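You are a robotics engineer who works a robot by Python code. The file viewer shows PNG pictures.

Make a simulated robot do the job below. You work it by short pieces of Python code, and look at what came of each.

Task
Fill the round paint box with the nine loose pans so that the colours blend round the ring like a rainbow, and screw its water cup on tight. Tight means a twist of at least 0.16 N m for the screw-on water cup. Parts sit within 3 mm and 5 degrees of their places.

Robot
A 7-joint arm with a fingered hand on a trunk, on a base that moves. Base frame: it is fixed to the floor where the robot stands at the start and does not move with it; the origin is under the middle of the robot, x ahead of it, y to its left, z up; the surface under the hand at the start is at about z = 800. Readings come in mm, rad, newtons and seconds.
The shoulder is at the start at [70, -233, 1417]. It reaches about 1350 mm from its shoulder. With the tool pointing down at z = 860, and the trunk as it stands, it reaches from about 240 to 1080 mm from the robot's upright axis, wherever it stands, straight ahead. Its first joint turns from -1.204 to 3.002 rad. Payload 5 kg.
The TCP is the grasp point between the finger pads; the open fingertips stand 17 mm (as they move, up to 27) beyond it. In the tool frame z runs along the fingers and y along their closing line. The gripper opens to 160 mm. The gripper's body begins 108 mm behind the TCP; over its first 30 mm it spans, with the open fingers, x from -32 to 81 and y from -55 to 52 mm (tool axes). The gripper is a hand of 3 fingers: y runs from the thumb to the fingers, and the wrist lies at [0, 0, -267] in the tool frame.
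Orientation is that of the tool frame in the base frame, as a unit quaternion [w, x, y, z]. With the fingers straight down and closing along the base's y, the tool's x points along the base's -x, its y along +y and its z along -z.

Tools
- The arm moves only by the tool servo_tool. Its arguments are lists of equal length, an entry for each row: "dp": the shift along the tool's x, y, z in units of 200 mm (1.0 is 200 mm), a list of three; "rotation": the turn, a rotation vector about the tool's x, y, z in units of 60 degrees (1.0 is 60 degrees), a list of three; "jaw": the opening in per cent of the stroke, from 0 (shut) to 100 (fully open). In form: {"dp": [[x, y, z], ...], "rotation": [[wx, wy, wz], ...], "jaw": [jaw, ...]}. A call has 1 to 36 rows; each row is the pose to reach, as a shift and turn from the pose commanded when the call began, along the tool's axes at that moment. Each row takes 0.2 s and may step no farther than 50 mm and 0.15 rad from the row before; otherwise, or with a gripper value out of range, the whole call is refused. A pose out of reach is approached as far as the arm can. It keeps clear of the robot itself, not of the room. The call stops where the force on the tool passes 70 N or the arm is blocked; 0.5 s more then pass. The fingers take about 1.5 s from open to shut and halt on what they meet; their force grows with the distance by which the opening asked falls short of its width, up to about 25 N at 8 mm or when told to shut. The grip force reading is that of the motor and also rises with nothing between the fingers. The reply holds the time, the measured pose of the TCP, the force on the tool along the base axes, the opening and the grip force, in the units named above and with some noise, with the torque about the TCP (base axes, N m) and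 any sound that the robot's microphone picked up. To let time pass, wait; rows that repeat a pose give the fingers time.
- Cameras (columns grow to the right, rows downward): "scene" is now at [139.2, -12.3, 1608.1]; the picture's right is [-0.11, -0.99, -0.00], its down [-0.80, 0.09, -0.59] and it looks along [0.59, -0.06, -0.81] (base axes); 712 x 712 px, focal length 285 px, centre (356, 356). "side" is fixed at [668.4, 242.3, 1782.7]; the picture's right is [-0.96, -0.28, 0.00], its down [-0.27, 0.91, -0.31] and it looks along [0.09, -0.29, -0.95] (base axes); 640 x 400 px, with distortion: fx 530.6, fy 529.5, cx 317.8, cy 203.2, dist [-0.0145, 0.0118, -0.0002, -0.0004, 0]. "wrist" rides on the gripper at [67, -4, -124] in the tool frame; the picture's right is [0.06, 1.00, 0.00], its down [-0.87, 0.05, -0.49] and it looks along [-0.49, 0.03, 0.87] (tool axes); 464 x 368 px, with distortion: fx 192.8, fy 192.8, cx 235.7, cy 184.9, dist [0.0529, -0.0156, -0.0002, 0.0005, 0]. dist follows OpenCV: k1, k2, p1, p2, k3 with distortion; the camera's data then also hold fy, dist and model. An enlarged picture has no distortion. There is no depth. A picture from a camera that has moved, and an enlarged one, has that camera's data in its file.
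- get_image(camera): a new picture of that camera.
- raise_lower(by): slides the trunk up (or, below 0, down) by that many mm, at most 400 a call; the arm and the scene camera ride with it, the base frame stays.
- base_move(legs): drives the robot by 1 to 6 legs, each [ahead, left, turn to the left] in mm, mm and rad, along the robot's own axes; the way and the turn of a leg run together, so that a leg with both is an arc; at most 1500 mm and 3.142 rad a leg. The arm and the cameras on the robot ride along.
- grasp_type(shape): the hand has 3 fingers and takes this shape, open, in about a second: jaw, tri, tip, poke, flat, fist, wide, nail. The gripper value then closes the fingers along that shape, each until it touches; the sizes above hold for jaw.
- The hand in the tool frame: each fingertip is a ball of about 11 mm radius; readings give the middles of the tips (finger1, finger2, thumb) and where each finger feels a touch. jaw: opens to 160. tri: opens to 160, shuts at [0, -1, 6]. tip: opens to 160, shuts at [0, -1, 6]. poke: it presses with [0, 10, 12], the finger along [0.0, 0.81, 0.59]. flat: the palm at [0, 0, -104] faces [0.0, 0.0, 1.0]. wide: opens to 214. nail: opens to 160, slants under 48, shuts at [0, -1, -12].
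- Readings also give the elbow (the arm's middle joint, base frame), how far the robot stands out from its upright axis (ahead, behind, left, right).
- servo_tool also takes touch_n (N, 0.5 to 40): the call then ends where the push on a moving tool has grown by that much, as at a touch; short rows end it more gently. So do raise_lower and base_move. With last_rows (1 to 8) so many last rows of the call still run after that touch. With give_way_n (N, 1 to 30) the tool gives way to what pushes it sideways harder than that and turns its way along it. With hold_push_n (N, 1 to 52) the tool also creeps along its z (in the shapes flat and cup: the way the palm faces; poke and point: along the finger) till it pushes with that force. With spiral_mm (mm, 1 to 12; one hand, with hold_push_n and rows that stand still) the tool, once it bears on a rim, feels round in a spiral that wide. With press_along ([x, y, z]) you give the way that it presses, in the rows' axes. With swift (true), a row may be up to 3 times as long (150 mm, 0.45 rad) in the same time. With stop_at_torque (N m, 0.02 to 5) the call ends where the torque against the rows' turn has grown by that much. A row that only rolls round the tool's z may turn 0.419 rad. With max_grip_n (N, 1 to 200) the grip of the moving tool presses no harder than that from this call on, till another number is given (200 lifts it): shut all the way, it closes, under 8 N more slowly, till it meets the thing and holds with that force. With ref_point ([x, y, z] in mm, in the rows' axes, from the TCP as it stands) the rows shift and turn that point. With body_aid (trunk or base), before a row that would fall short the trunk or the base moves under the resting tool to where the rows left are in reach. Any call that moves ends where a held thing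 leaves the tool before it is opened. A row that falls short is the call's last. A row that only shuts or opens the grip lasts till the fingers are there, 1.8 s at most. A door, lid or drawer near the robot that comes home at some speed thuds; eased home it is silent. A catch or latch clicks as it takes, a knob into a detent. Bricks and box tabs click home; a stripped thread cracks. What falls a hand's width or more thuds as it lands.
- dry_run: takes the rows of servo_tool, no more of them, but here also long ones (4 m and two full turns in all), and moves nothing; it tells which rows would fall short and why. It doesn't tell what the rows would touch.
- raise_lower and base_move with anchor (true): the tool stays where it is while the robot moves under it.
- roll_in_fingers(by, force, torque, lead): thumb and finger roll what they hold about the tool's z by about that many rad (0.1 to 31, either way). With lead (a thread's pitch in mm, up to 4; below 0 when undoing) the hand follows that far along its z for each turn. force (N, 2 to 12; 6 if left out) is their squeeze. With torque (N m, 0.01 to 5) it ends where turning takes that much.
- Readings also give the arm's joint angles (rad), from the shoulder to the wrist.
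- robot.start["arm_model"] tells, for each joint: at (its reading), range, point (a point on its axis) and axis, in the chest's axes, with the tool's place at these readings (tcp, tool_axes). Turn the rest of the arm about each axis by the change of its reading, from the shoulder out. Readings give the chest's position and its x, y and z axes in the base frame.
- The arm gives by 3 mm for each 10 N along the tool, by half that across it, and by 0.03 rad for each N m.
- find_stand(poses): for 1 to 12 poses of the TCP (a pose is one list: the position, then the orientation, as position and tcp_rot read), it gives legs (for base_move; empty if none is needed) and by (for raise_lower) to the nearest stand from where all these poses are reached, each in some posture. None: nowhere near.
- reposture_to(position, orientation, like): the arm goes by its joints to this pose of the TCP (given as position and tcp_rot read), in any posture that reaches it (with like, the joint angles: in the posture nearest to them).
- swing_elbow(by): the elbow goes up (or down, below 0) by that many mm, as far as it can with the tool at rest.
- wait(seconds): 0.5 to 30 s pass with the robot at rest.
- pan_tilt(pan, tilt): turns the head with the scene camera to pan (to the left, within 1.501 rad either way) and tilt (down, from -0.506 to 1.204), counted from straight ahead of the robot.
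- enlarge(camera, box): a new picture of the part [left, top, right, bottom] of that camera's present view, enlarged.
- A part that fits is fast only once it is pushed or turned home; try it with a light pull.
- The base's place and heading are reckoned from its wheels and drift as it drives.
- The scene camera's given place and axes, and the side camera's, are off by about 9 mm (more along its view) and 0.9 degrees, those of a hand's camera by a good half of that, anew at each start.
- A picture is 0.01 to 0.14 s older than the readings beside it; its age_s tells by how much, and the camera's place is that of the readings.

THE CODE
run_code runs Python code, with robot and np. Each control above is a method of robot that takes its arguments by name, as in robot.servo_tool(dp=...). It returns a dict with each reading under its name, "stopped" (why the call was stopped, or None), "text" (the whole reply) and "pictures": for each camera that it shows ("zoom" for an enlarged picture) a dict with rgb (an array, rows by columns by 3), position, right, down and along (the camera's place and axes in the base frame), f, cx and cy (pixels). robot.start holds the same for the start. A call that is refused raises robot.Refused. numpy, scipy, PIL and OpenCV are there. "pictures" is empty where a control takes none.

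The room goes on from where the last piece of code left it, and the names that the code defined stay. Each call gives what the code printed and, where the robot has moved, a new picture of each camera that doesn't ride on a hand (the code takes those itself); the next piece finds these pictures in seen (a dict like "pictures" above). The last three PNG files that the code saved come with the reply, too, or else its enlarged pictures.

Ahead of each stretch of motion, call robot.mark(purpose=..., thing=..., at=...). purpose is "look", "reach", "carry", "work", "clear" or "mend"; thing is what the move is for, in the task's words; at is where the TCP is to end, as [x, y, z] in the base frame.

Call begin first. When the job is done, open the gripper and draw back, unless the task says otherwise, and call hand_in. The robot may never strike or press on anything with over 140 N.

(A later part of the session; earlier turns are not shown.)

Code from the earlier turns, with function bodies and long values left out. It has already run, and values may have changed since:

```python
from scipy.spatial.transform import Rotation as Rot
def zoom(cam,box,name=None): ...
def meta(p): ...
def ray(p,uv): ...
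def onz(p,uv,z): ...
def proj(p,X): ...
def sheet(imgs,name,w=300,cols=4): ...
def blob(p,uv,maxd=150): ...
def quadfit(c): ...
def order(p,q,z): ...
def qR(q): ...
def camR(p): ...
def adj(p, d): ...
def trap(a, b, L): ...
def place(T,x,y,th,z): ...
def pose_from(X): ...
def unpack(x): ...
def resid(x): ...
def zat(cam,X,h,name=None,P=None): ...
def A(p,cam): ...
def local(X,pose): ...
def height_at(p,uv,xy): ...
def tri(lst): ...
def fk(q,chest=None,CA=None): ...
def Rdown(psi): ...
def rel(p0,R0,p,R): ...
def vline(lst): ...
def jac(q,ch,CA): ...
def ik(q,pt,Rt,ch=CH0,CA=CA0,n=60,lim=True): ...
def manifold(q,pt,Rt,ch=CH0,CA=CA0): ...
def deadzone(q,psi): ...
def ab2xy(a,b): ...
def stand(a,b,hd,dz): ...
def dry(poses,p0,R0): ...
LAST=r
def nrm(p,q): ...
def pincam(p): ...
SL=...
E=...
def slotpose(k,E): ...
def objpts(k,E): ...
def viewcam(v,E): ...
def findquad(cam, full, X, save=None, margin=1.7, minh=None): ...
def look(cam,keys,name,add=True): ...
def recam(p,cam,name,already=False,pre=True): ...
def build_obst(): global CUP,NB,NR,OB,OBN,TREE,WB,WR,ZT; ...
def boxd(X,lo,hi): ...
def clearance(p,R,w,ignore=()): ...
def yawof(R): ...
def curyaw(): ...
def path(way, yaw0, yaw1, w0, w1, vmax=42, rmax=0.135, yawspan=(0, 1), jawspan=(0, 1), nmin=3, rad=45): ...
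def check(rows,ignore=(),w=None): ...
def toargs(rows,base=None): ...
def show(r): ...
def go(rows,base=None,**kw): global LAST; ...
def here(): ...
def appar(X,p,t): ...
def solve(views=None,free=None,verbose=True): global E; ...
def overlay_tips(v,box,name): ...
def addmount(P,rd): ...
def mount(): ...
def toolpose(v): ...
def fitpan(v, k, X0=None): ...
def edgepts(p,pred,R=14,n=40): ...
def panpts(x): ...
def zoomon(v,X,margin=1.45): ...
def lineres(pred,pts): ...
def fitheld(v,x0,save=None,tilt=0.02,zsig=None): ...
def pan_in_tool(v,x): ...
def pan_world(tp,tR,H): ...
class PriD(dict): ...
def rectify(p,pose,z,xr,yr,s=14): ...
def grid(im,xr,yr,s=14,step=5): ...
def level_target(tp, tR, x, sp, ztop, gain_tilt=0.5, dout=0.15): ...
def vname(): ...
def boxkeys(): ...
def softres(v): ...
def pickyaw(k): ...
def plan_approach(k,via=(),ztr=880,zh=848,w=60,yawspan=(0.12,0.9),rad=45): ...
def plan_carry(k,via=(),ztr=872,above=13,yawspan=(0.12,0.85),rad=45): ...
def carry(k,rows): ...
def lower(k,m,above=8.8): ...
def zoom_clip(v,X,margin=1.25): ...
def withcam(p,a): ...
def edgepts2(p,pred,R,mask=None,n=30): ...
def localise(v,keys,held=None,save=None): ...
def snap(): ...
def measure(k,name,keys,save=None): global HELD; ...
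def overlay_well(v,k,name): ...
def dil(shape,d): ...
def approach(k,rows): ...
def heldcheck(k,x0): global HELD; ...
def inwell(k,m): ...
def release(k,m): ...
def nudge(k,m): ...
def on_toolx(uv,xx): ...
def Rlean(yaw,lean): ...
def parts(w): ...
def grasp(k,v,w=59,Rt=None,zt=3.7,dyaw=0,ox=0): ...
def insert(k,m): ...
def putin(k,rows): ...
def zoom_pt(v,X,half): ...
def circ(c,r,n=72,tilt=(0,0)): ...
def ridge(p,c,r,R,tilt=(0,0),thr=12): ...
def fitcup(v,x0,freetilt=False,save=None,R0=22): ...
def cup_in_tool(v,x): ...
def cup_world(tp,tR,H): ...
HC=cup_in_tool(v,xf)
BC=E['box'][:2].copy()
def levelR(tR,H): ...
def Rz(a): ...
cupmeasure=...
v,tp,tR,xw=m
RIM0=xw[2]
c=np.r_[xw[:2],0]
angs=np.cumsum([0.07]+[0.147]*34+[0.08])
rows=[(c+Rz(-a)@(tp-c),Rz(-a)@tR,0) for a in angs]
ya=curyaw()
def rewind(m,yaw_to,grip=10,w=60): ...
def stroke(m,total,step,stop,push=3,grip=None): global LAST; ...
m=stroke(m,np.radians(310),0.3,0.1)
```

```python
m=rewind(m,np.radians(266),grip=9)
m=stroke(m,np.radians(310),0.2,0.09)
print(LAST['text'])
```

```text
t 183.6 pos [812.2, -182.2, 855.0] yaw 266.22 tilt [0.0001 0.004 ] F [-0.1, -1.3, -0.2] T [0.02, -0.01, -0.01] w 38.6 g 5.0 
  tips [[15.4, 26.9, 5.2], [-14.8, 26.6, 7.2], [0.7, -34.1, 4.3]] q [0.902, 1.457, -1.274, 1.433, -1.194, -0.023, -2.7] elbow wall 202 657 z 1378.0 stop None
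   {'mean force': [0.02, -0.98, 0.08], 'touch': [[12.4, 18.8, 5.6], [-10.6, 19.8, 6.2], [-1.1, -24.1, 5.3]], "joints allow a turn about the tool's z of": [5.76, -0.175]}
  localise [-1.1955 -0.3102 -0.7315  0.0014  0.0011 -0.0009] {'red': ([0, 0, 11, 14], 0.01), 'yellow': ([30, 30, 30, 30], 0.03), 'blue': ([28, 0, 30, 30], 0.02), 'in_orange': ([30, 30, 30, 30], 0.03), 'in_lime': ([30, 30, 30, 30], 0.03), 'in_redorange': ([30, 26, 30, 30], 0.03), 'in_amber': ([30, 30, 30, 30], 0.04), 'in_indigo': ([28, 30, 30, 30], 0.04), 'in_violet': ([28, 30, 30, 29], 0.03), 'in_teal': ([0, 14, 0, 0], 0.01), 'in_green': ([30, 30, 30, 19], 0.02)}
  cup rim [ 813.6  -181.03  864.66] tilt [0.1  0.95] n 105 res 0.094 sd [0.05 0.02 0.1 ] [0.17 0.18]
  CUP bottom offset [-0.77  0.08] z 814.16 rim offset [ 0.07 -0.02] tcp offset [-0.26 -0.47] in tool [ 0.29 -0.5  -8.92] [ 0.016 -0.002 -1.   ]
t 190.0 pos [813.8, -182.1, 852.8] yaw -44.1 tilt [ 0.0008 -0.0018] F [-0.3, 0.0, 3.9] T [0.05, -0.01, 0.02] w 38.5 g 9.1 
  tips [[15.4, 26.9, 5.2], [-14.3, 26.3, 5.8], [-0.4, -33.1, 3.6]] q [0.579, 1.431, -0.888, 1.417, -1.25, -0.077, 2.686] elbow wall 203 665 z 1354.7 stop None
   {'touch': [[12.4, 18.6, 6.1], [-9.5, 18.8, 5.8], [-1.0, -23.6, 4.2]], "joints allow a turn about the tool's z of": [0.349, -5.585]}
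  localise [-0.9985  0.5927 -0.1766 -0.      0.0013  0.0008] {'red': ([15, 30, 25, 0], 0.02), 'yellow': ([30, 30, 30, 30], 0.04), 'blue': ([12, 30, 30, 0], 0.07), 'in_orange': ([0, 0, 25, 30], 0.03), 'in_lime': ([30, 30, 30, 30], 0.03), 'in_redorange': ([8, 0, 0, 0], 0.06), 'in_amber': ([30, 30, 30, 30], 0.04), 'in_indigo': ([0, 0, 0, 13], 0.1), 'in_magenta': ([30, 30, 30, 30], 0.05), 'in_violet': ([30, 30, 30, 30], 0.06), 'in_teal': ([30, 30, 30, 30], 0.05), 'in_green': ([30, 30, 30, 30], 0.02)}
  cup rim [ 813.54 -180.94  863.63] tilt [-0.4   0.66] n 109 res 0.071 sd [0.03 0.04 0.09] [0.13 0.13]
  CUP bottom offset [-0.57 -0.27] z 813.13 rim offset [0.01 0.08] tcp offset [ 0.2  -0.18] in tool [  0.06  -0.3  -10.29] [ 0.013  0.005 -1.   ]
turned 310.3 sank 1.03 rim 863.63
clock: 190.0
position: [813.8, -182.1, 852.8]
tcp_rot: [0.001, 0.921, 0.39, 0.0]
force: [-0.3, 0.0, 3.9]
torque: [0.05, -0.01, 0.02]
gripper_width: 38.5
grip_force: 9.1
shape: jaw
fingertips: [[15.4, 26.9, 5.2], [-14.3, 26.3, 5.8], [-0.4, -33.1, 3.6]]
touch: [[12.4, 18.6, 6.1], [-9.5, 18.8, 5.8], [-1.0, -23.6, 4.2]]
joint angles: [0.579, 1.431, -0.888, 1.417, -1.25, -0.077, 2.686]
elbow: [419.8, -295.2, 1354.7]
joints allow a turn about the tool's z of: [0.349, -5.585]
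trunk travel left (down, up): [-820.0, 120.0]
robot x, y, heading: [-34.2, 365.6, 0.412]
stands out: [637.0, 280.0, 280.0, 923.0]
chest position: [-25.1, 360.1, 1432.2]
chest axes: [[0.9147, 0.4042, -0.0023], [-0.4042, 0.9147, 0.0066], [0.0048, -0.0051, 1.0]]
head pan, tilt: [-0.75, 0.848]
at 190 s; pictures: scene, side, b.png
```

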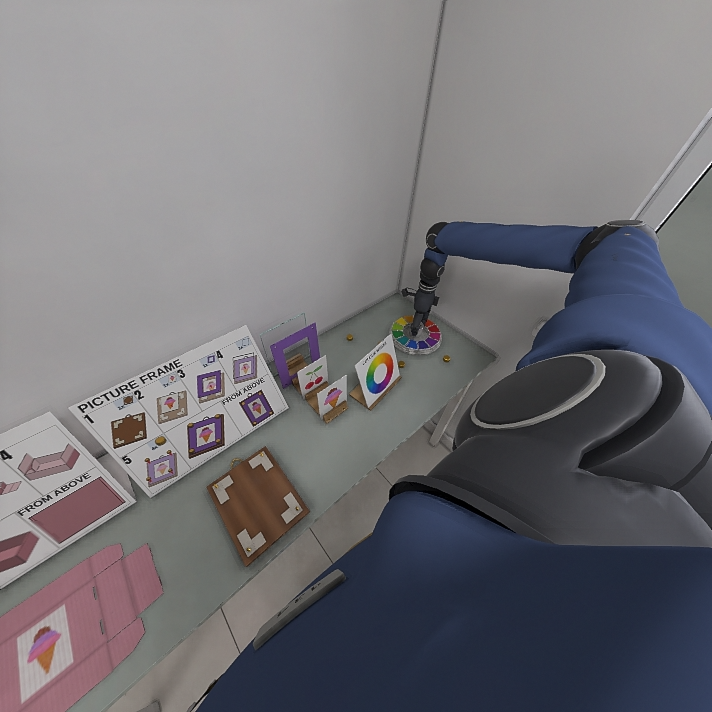

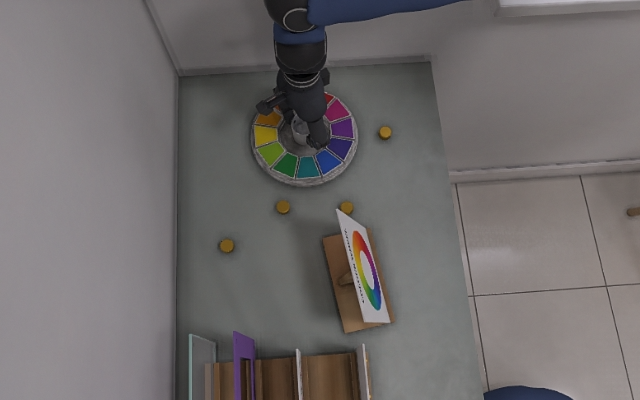

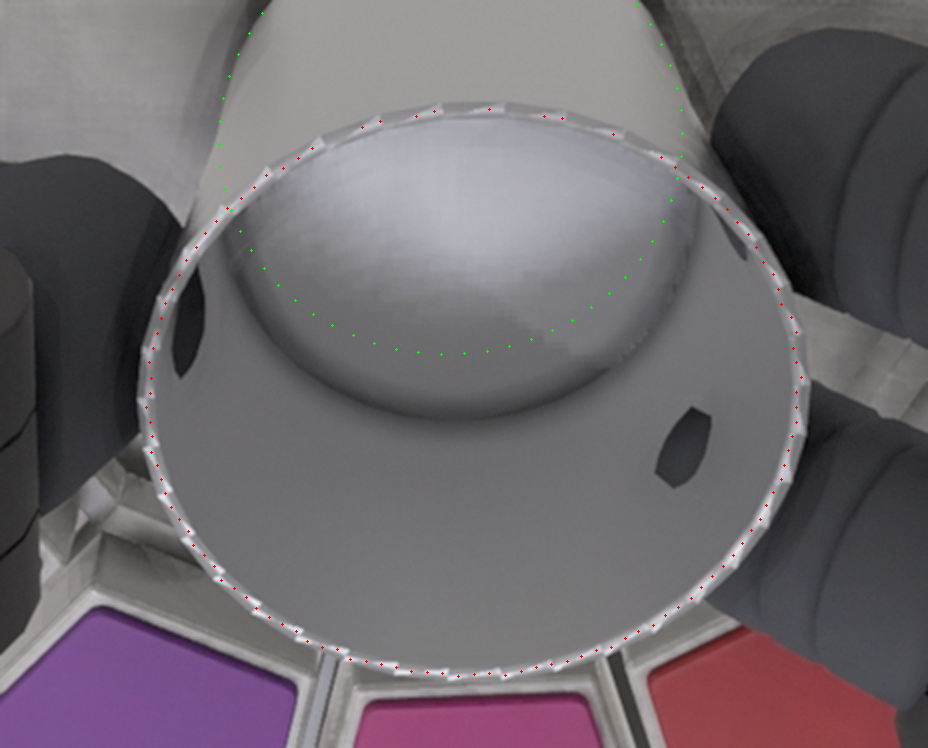

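```python
m=rewind(m,np.radians(255),grip=14)
print(LAST['torque'])
m=stroke(m,3.4,0.1,0.1,push=5)
print(LAST['text'])
```

```text
t 196.6 pos [813.8, -181.2, 853.6] yaw 255.07 tilt [ 0. -0.] F [0.1, -0.3, 0.3] T [-0.03, -0.03, -0.02] w 38.3 g 10.1 
  tips [[15.2, 25.4, 6.0], [-14.3, 26.3, 5.8], [-0.4, -33.1, 3.6]] q [0.782, 1.45, -1.131, 1.428, -1.215, -0.044, -2.515] elbow wall 205 658 z 1371.5 stop None
   {'mean force': [-0.06, -0.96, 0.47], 'touch': [[11.1, 19.1, 5.5], [-9.9, 18.9, 5.7], [-0.8, -23.4, 3.6]], "joints allow a turn about the tool's z of": [5.585, -0.349]}
  localise [ 0.1069  0.2198 -1.4187  0.0006  0.0014  0.0005] {'red': ([0, 0, 26, 30], 0.02), 'yellow': ([30, 30, 30, 30], 0.04), 'blue': ([30, 30, 30, 30], 0.03), 'in_orange': ([30, 30, 30, 30], 0.03), 'in_lime': ([30, 30, 30, 30], 0.03), 'in_redorange': ([30, 30, 30, 30], 0.04), 'in_amber': ([30, 30, 30, 30], 0.06), 'in_indigo': ([20, 30, 30, 30], 0.04), 'in_violet': ([13, 30, 24, 0], 0.03), 'in_teal': ([0, 0, 0, 15], 0.05), 'in_green': ([10, 30, 29, 0], 0.02)}
  cup rim [ 813.68 -181.01  863.6 ] tilt [0.1  1.04] n 104 res 0.103 sd [0.05 0.02 0.1 ] [0.17 0.17]
  CUP bottom offset [-0.77  0.09] z 813.11 rim offset [0.15 0.  ] tcp offset [ 0.53 -0.68] in tool [-0.55 -0.55 -9.1 ] [ 0.017 -0.002 -1.   ]
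[-0.03, -0.03, -0.02]
t 202.7 pos [813.1, -180.7, 853.6] yaw 104.25 tilt [0.0017 0.0022] F [1.9, 1.2, 0.5] T [-0.06, -0.04, -0.2] w 37.5 g 14.7 
  tips [[15.2, 25.4, 6.0], [-14.3, 26.3, 5.8], [0.0, -32.9, 4.7]] q [0.627, 1.442, -0.948, 1.429, -1.236, -0.066, 0.11] elbow wall 205 664 z 1360.8 stop stopped in row 29: the torque grew by the amount asked; the commanded pose is now the measured one
   {'touch': [[12.8, 19.0, 6.0], [-10.5, 19.4, 6.6], [-0.7, -23.8, 4.3]], "joints allow a turn about the tool's z of": [2.967, -2.967], 'stopped in row 29': 'the torque grew by the amount asked; the commanded pose is now the measured one'}
  localise [-0.8189 -0.1711 -1.1639  0.0002  0.0011 -0.0013] {'red': ([30, 30, 30, 30], 0.02), 'yellow': ([30, 30, 30, 30], 0.03), 'blue': ([30, 30, 30, 30], 0.04), 'in_orange': ([0, 0, 4, 18], 0.17), 'in_lime': ([13, 30, 23, 0], 0.06), 'in_redorange': ([8, 30, 28, 0], 0.05), 'in_amber': ([30, 30, 30, 30], 0.03), 'in_indigo': ([30, 30, 30, 30], 0.06), 'in_magenta': ([30, 30, 30, 30], 0.03), 'in_violet': ([30, 30, 30, 30], 0.04), 'in_teal': ([0, 0, 27, 30], 0.02)}
  cup rim [ 813.31 -181.08  862.94] tilt [ 0.08 -0.54] n 115 res 0.058 sd [0.05 0.03 0.09] [0.13 0.12]
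  CUP bottom offset [ 0.26 -0.  ] z 812.44 rim offset [-0.22 -0.07] tcp offset [-0.88  0.33] in tool [-0.58 -0.55 -9.26] [ 0.006  0.002 -1.   ]
turned 150.8 sank 0.66 rim 862.94
clock: 202.7
position: [813.1, -180.7, 853.6]
tcp_rot: [0.001, -0.124, 0.992, 0.001]
force: [1.9, 1.2, 0.5]
torque: [-0.06, -0.04, -0.2]
gripper_width: 37.5
grip_force: 14.7
shape: jaw
fingertips: [[15.2, 25.4, 6.0], [-14.3, 26.3, 5.8], [0.0, -32.9, 4.7]]
touch: [[12.8, 19.0, 6.0], [-10.5, 19.4, 6.6], [-0.7, -23.8, 4.3]]
joint angles: [0.627, 1.442, -0.948, 1.429, -1.236, -0.066, 0.11]
elbow: [420.6, -293.3, 1360.8]
joints allow a turn about the tool's z of: [2.967, -2.967]
trunk travel left (down, up): [-821.0, 119.0]
robot x, y, heading: [-34.2, 365.6, 0.412]
stands out: [599.0, 280.0, 280.0, 926.0]
chest position: [-24.2, 359.2, 1431.2]
chest axes: [[0.9147, 0.4042, -0.0026], [-0.4042, 0.9146, 0.007], [0.0052, -0.0053, 1.0]]
head pan, tilt: [-0.75, 0.848]
stopped in row 29: the torque grew by the amount asked; the commanded pose is now the measured one
at 203 s; pictures: scene, side, b.png
```

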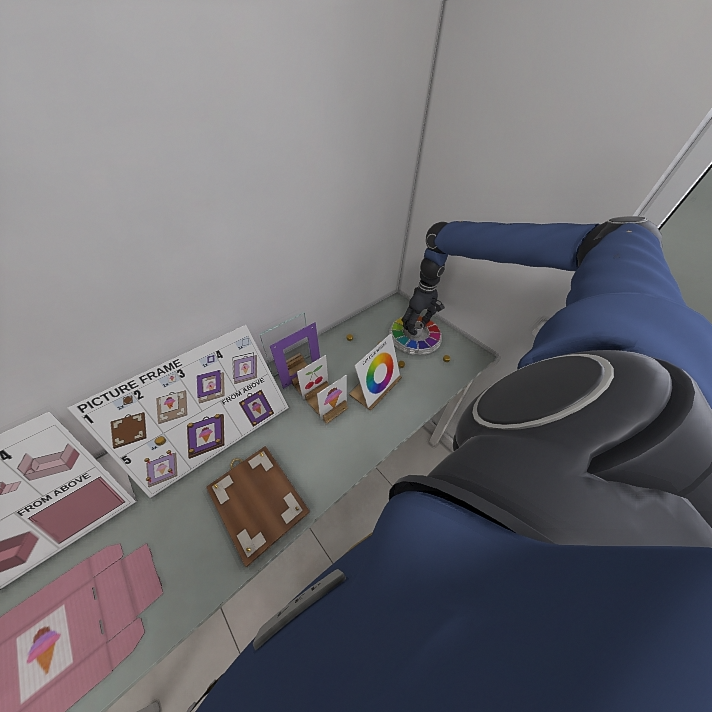

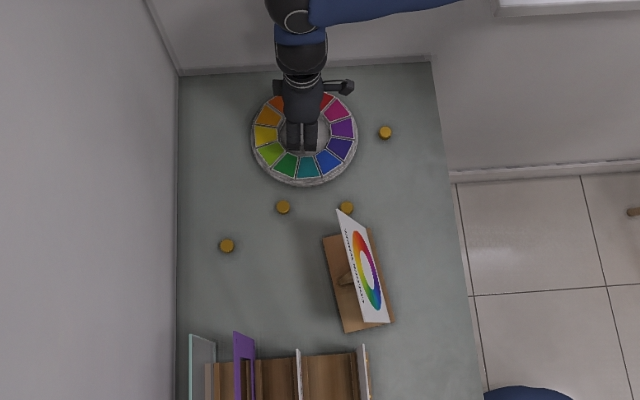

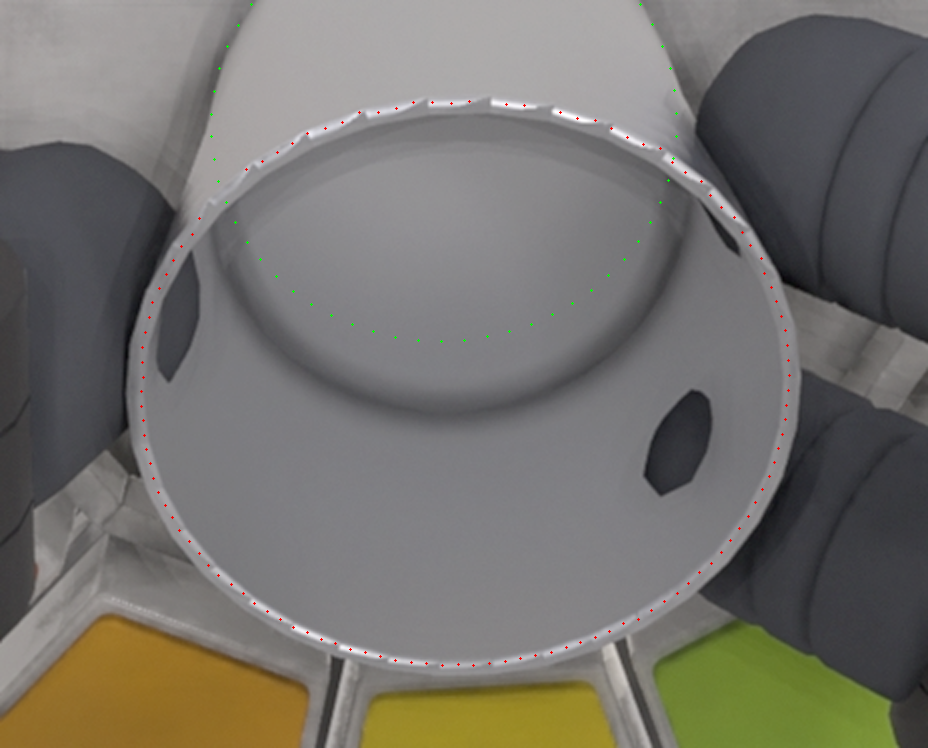

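```python
ya=curyaw()
angs=np.cumsum([0.02,0.02]+[0.012]*26)
LAST=robot.servo_tool(dp=[[0,0,0]]*len(angs),rotation=[[0,0,float(a/(np.pi/3))] for a in angs],jaw=[0]*len(angs),stop_at_torque=0.42);show(LAST);print(LAST['text'])
print('turned',np.degrees(ya-curyaw()))
m=cupmeasure()
```

```text
t 209.3 pos [812.9, -180.7, 853.5] yaw 84.96 tilt [0.0022 0.0039] F [1.7, -0.1, -0.1] T [0.01, 0.01, 0.29] w 38.1 g 13.8 
  tips [[15.2, 25.4, 6.0], [-14.3, 26.3, 5.8], [-0.4, -32.8, 4.6]] q [0.606, 1.44, -0.925, 1.428, -1.236, -0.065, 0.442] elbow wall 203 664 z 1360.4 stop None
   {'touch': [[11.4, 18.5, 6.1], [-10.6, 19.4, 6.1], [-0.2, -23.4, 4.3]], "joints allow a turn about the tool's z of": [2.618, -3.491]}
clock: 209.3
position: [812.9, -180.7, 853.5]
tcp_rot: [0.001, 0.044, 0.999, 0.002]
force: [1.7, -0.1, -0.1]
torque: [0.01, 0.01, 0.29]
gripper_width: 38.1
grip_force: 13.8
shape: jaw
fingertips: [[15.2, 25.4, 6.0], [-14.3, 26.3, 5.8], [-0.4, -32.8, 4.6]]
touch: [[11.4, 18.5, 6.1], [-10.6, 19.4, 6.1], [-0.2, -23.4, 4.3]]
joint angles: [0.606, 1.44, -0.925, 1.428, -1.236, -0.065, 0.442]
elbow: [420.9, -295.3, 1360.4]
joints allow a turn about the tool's z of: [2.618, -3.491]
trunk travel left (down, up): [-821.0, 119.0]
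robot x, y, heading: [-34.2, 365.6, 0.412]
stands out: [612.0, 280.0, 280.0, 922.0]
chest position: [-24.0, 359.1, 1431.3]
chest axes: [[0.9146, 0.4042, -0.0027], [-0.4042, 0.9146, 0.0071], [0.0053, -0.0054, 1.0]]
head pan, tilt: [-0.75, 0.848]
turned 19.293746523829313
  localise [-1.0882  0.262  -0.4696 -0.      0.0014 -0.0007] {'red': ([25, 30, 30, 18], 0.02), 'yellow': ([30, 30, 30, 30], 0.03), 'blue': ([30, 30, 30, 30], 0.05), 'in_orange': ([29, 0, 30, 30], 0.04), 'in_redorange': ([0, 8, 0, 0], 0.03), 'in_amber': ([30, 30, 30, 30], 0.03), 'in_indigo': ([30, 30, 30, 30], 0.03), 'in_magenta': ([30, 30, 30, 30], 0.03), 'in_violet': ([30, 30, 30, 30], 0.03), 'in_teal': ([30, 25, 30, 30], 0.02), 'in_green': ([0, 0, 12, 15], 0.02)}
  cup rim [ 813.24 -181.05  863.  ] tilt [ 0.08 -0.29] n 112 res 0.07 sd [0.06 0.02 0.11] [0.12 0.14]
  CUP bottom offset [-0.03  0.04] z 812.5 rim offset [-0.29 -0.04] tcp offset [-1.13  0.44] in tool [-0.9  -0.34 -9.46] [ 0.003  0.004 -1.   ]
at 209 s; pictures: scene, side, b.png
```

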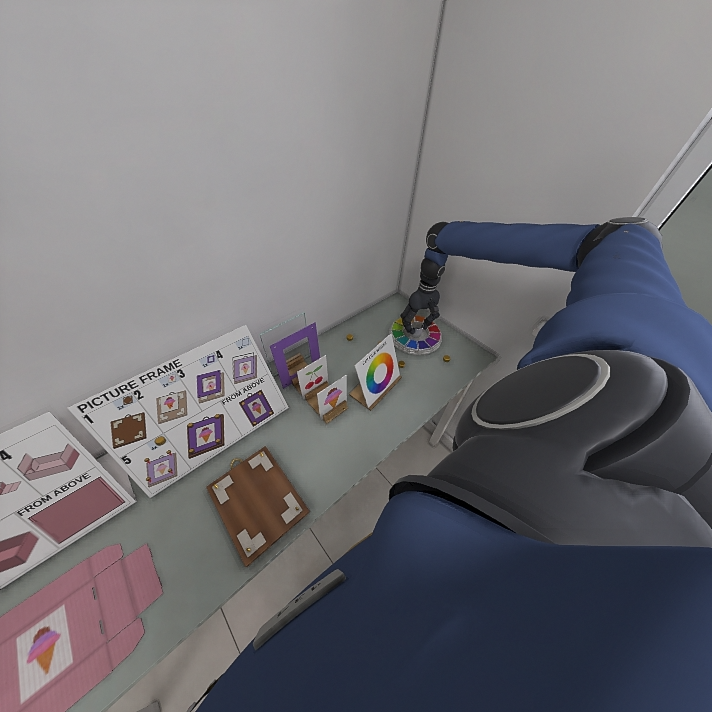

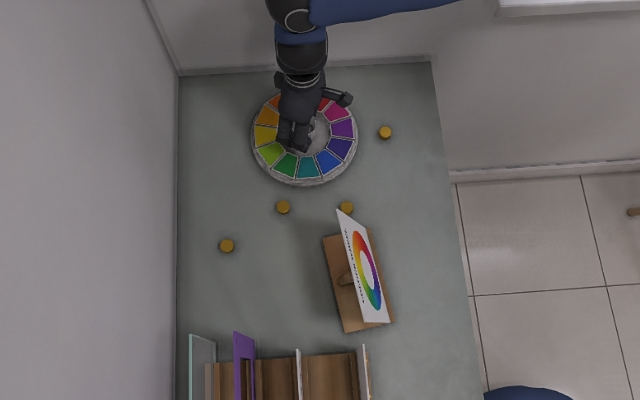

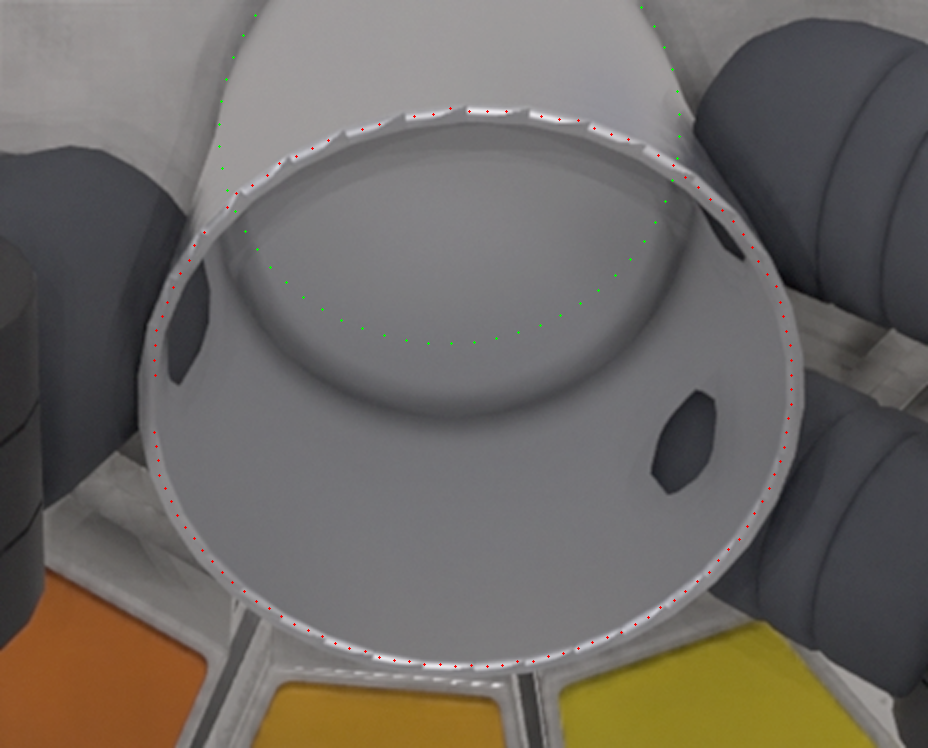

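```python
v,tp,tR,xw=m
end=tp+[-25,0,150]
robot.mark(purpose='clear',thing='water cup',at=[float(a) for a in end])
rows=[(tp,tR,52),(tp,tR,66),(tp+[0,0,3],tR,72),(tp+[0,0,18],tR,80),(tp+[-1,0,46],tR,92),(tp+[-7,0,82],tR,104),(tp+[-15,0,116],tR,114),(tp+[-22,0,140],tR,120),(end,tR,120)]
print([round(clearance(p,R,w,ignore=('cup',))[0]) for p,R,w in rows])
go(rows,base=(tp,tR));print(LAST['text'])
v=snap();localise(v,boxkeys())
Z1=E['z'][1]
for kk in SL:
    sp=slotpose(kk,E)
    try:
        x=fitheld(v,np.r_[sp[:2],Z1,sp[2],0,0]);print(kk,local(x[:2],sp).round(2),'dz',round(x[2]-Z1,2),'yaw',round(np.degrees(x[3]-sp[2]),2))
    except Exception as ex: print(kk,'fail',ex)
xw=fitcup(v,np.r_[BC,863,0,0],True,R0=10)
zoom('wrist',[120,40,360,240],'a.png');zoom('scene',[380,295,455,370],'b.png');zoom('side',[150,50,480,400],'c.png');
```

```text
[92, 86, 84, 85, 81, 77, 76, 76, 77]
t 212.6 pos [787.9, -178.6, 1003.8] yaw 84.38 tilt [0.0023 0.0059] F [0.5, 0.4, 0.3] T [0.02, -0.02, 0.0] w 116.0 g 0.0 
  tips [[15.5, 70.1, 6.7], [-14.7, 69.9, 6.3], [0.5, -71.8, 5.0]] q [0.684, 1.583, -0.826, 1.606, -1.421, 0.0, 0.541] elbow wall 196 710 z 1431.1 stop None
   {"joints allow a turn about the tool's z of": [2.443, -3.491]}
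clock: 212.6
position: [787.9, -178.6, 1003.8]
tcp_rot: [0.001, 0.049, 0.999, 0.003]
force: [0.5, 0.4, 0.3]
torque: [0.02, -0.02, 0.0]
gripper_width: 116.0
grip_force: 0.0
shape: jaw
fingertips: [[15.5, 70.1, 6.7], [-14.7, 69.9, 6.3], [0.5, -71.8, 5.0]]
joint angles: [0.684, 1.583, -0.826, 1.606, -1.421, 0.0, 0.541]
elbow: [381.0, -318.0, 1431.1]
joints allow a turn about the tool's z of: [2.443, -3.491]
trunk travel left (down, up): [-821.0, 119.0]
robot x, y, heading: [-34.2, 365.6, 0.412]
stands out: [598.0, 280.0, 280.0, 921.0]
chest position: [-24.7, 359.0, 1431.3]
chest axes: [[0.9146, 0.4043, -0.0022], [-0.4043, 0.9146, 0.007], [0.0048, -0.0055, 1.0]]
head pan, tilt: [-0.75, 0.848]
  localise [-0.3898 -0.3011 -1.0386 -0.0005  0.0013 -0.0014] {'red': ([30, 30, 30, 30], 0.02), 'yellow': ([30, 30, 30, 30], 0.06), 'blue': ([30, 30, 30, 30], 0.04), 'in_orange': ([30, 30, 30, 30], 0.03), 'in_lime': ([30, 30, 30, 30], 0.02), 'in_redorange': ([30, 30, 30, 30], 0.05), 'in_amber': ([30, 30, 30, 30], 0.03), 'in_indigo': ([30, 30, 30, 30], 0.03), 'in_magenta': ([30, 30, 30, 30], 0.04), 'in_violet': ([30, 30, 30, 30], 0.04), 'in_teal': ([30, 30, 30, 30], 0.03), 'in_green': ([30, 30, 30, 30], 0.03)}
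  panfit [ 882.78 -152.65  828.96] [22.2  -0.04  0.23] n [40, 40, 40, 40] rms px 0.1 sd [0.17 0.03 0.32] [0.08 0.21 0.17]
yellow [-0.14  0.1 ] dz 0.35 yaw 0.01
  panfit [ 859.68 -121.92  828.69] [52.47 -0.07 -0.09] n [40, 40, 40, 40] rms px 0.07 sd [0.17 0.07 0.36] [0.07 0.13 0.24]
lime [ 0.01 -0.24] dz 0.08 yaw 0.28
  panfit [ 823.65 -106.36  828.06] [82.04  0.09  0.03] n [40, 40, 40, 40] rms px 0.06 sd [0.12 0.08 0.35] [0.07 0.21 0.21]
green [0.36 0.12] dz -0.54 yaw -0.15
  panfit [ 785.36 -111.71  828.61] [112.09  -0.22   0.31] n [40, 40, 40, 40] rms px 0.06 sd [0.06 0.06 0.25] [0.07 0.31 0.17]
teal [-0.16 -0.09] dz 0.01 yaw -0.1
  panfit [ 754.25 -135.13  829.28] [142.2   -0.91   0.32] n [40, 40, 40, 40] rms px 0.07 sd [0.03 0.03 0.17] [0.07 0.31 0.46]
blue [-0.01  0.09] dz 0.67 yaw 0.01
  panfit [ 739.4  -170.6   829.07] [172.18  -1.62  -0.97] n [40, 40, 40, 40] rms px 0.12 sd [0.02 0.02 0.23] [0.05 0.75 0.83]
indigo [-0.12 -0.25] dz 0.47 yaw -0.01
  panfit [ 744.07 -209.05  829.13] [202.21   1.02  -0.24] n [40, 40, 40, 40] rms px 0.08 sd [0.02 0.02 0.22] [0.06 0.38 0.74]
violet [-0.07 -0.27] dz 0.53 yaw 0.02
  panfit [ 767.46 -240.77  828.9 ] [232.24   0.49   0.1 ] n [40, 40, 40, 40] rms px 0.06 sd [0.04 0.04 0.19] [0.07 0.34 0.3 ]
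magenta [0.48 0.24] dz 0.3 yaw 0.05
  panfit [ 803.44 -255.31  828.4 ] [262.15  -0.21   0.42] n [40, 40, 40, 40] rms px 0.07 sd [0.09 0.06 0.29] [0.07 0.28 0.17]
red [0.01 0.11] dz -0.2 yaw -0.04
  panfit [ 841.91 -250.22  827.99] [292.23  -0.19  -0.04] n [40, 40, 40, 40] rms px 0.06 sd [0.15 0.07 0.36] [0.07 0.16 0.24]
redorange [-0.17  0.14] dz -0.61 yaw 0.04
  panfit [ 873.02 -227.7   828.25] [322.22  -0.07  -0.03] n [40, 40, 40, 40] rms px 0.07 sd [0.18 0.05 0.35] [0.08 0.16 0.22]
orange [ 0.66 -0.41] dz -0.35 yaw 0.03
  panfit [ 888.38 -190.79  828.05] [352.48  -0.03   0.11] n [40, 40, 40, 40] rms px 0.1 sd [0.16 0.02 0.3 ] [0.08 0.24 0.14]
amber [0.52 0.49] dz -0.55 yaw 0.29
  cup rim [ 812.67 -181.01  864.39] tilt [-0.08  0.07] n 114 res 0.062 sd [0.06 0.02 0.19] [0.2  0.21]
at 213 s; pictures: scene, side, a.png, b.png, c.png
```

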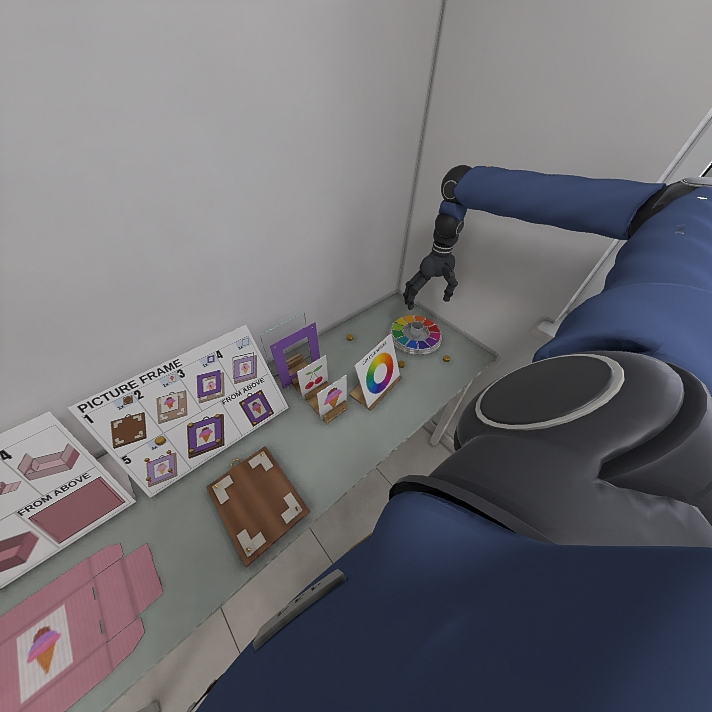

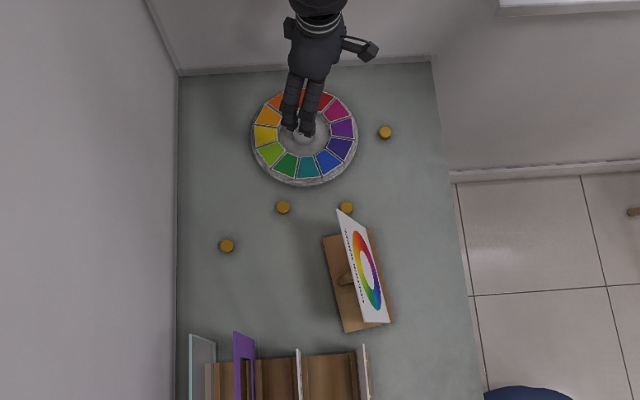

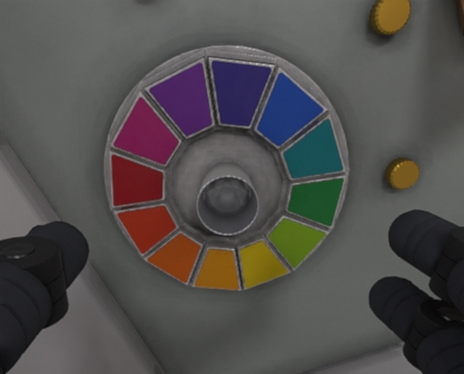

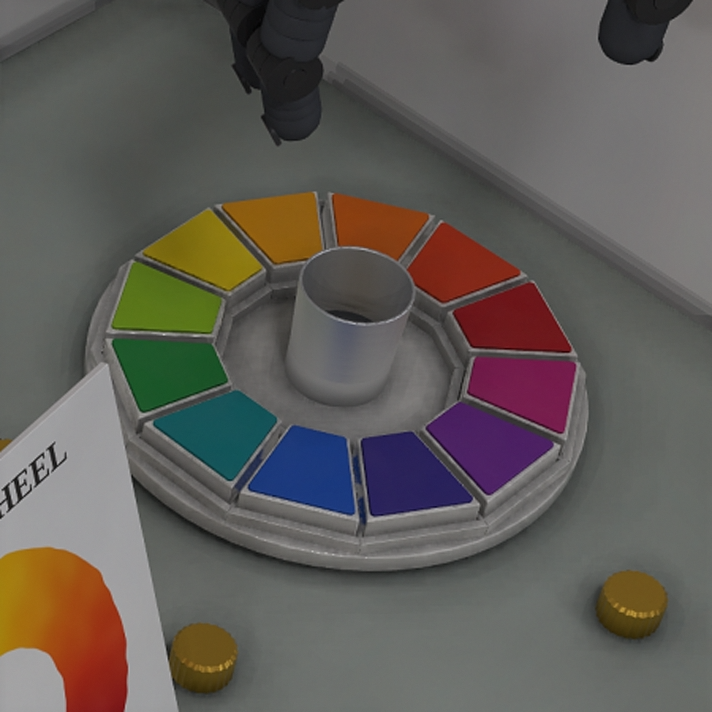

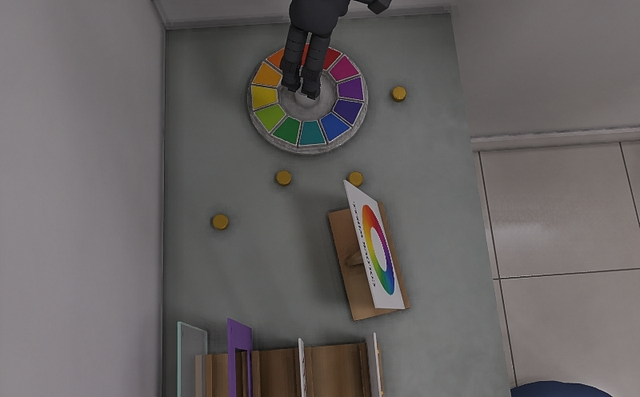

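Request:
hand_in()

```text
Handed in.
```

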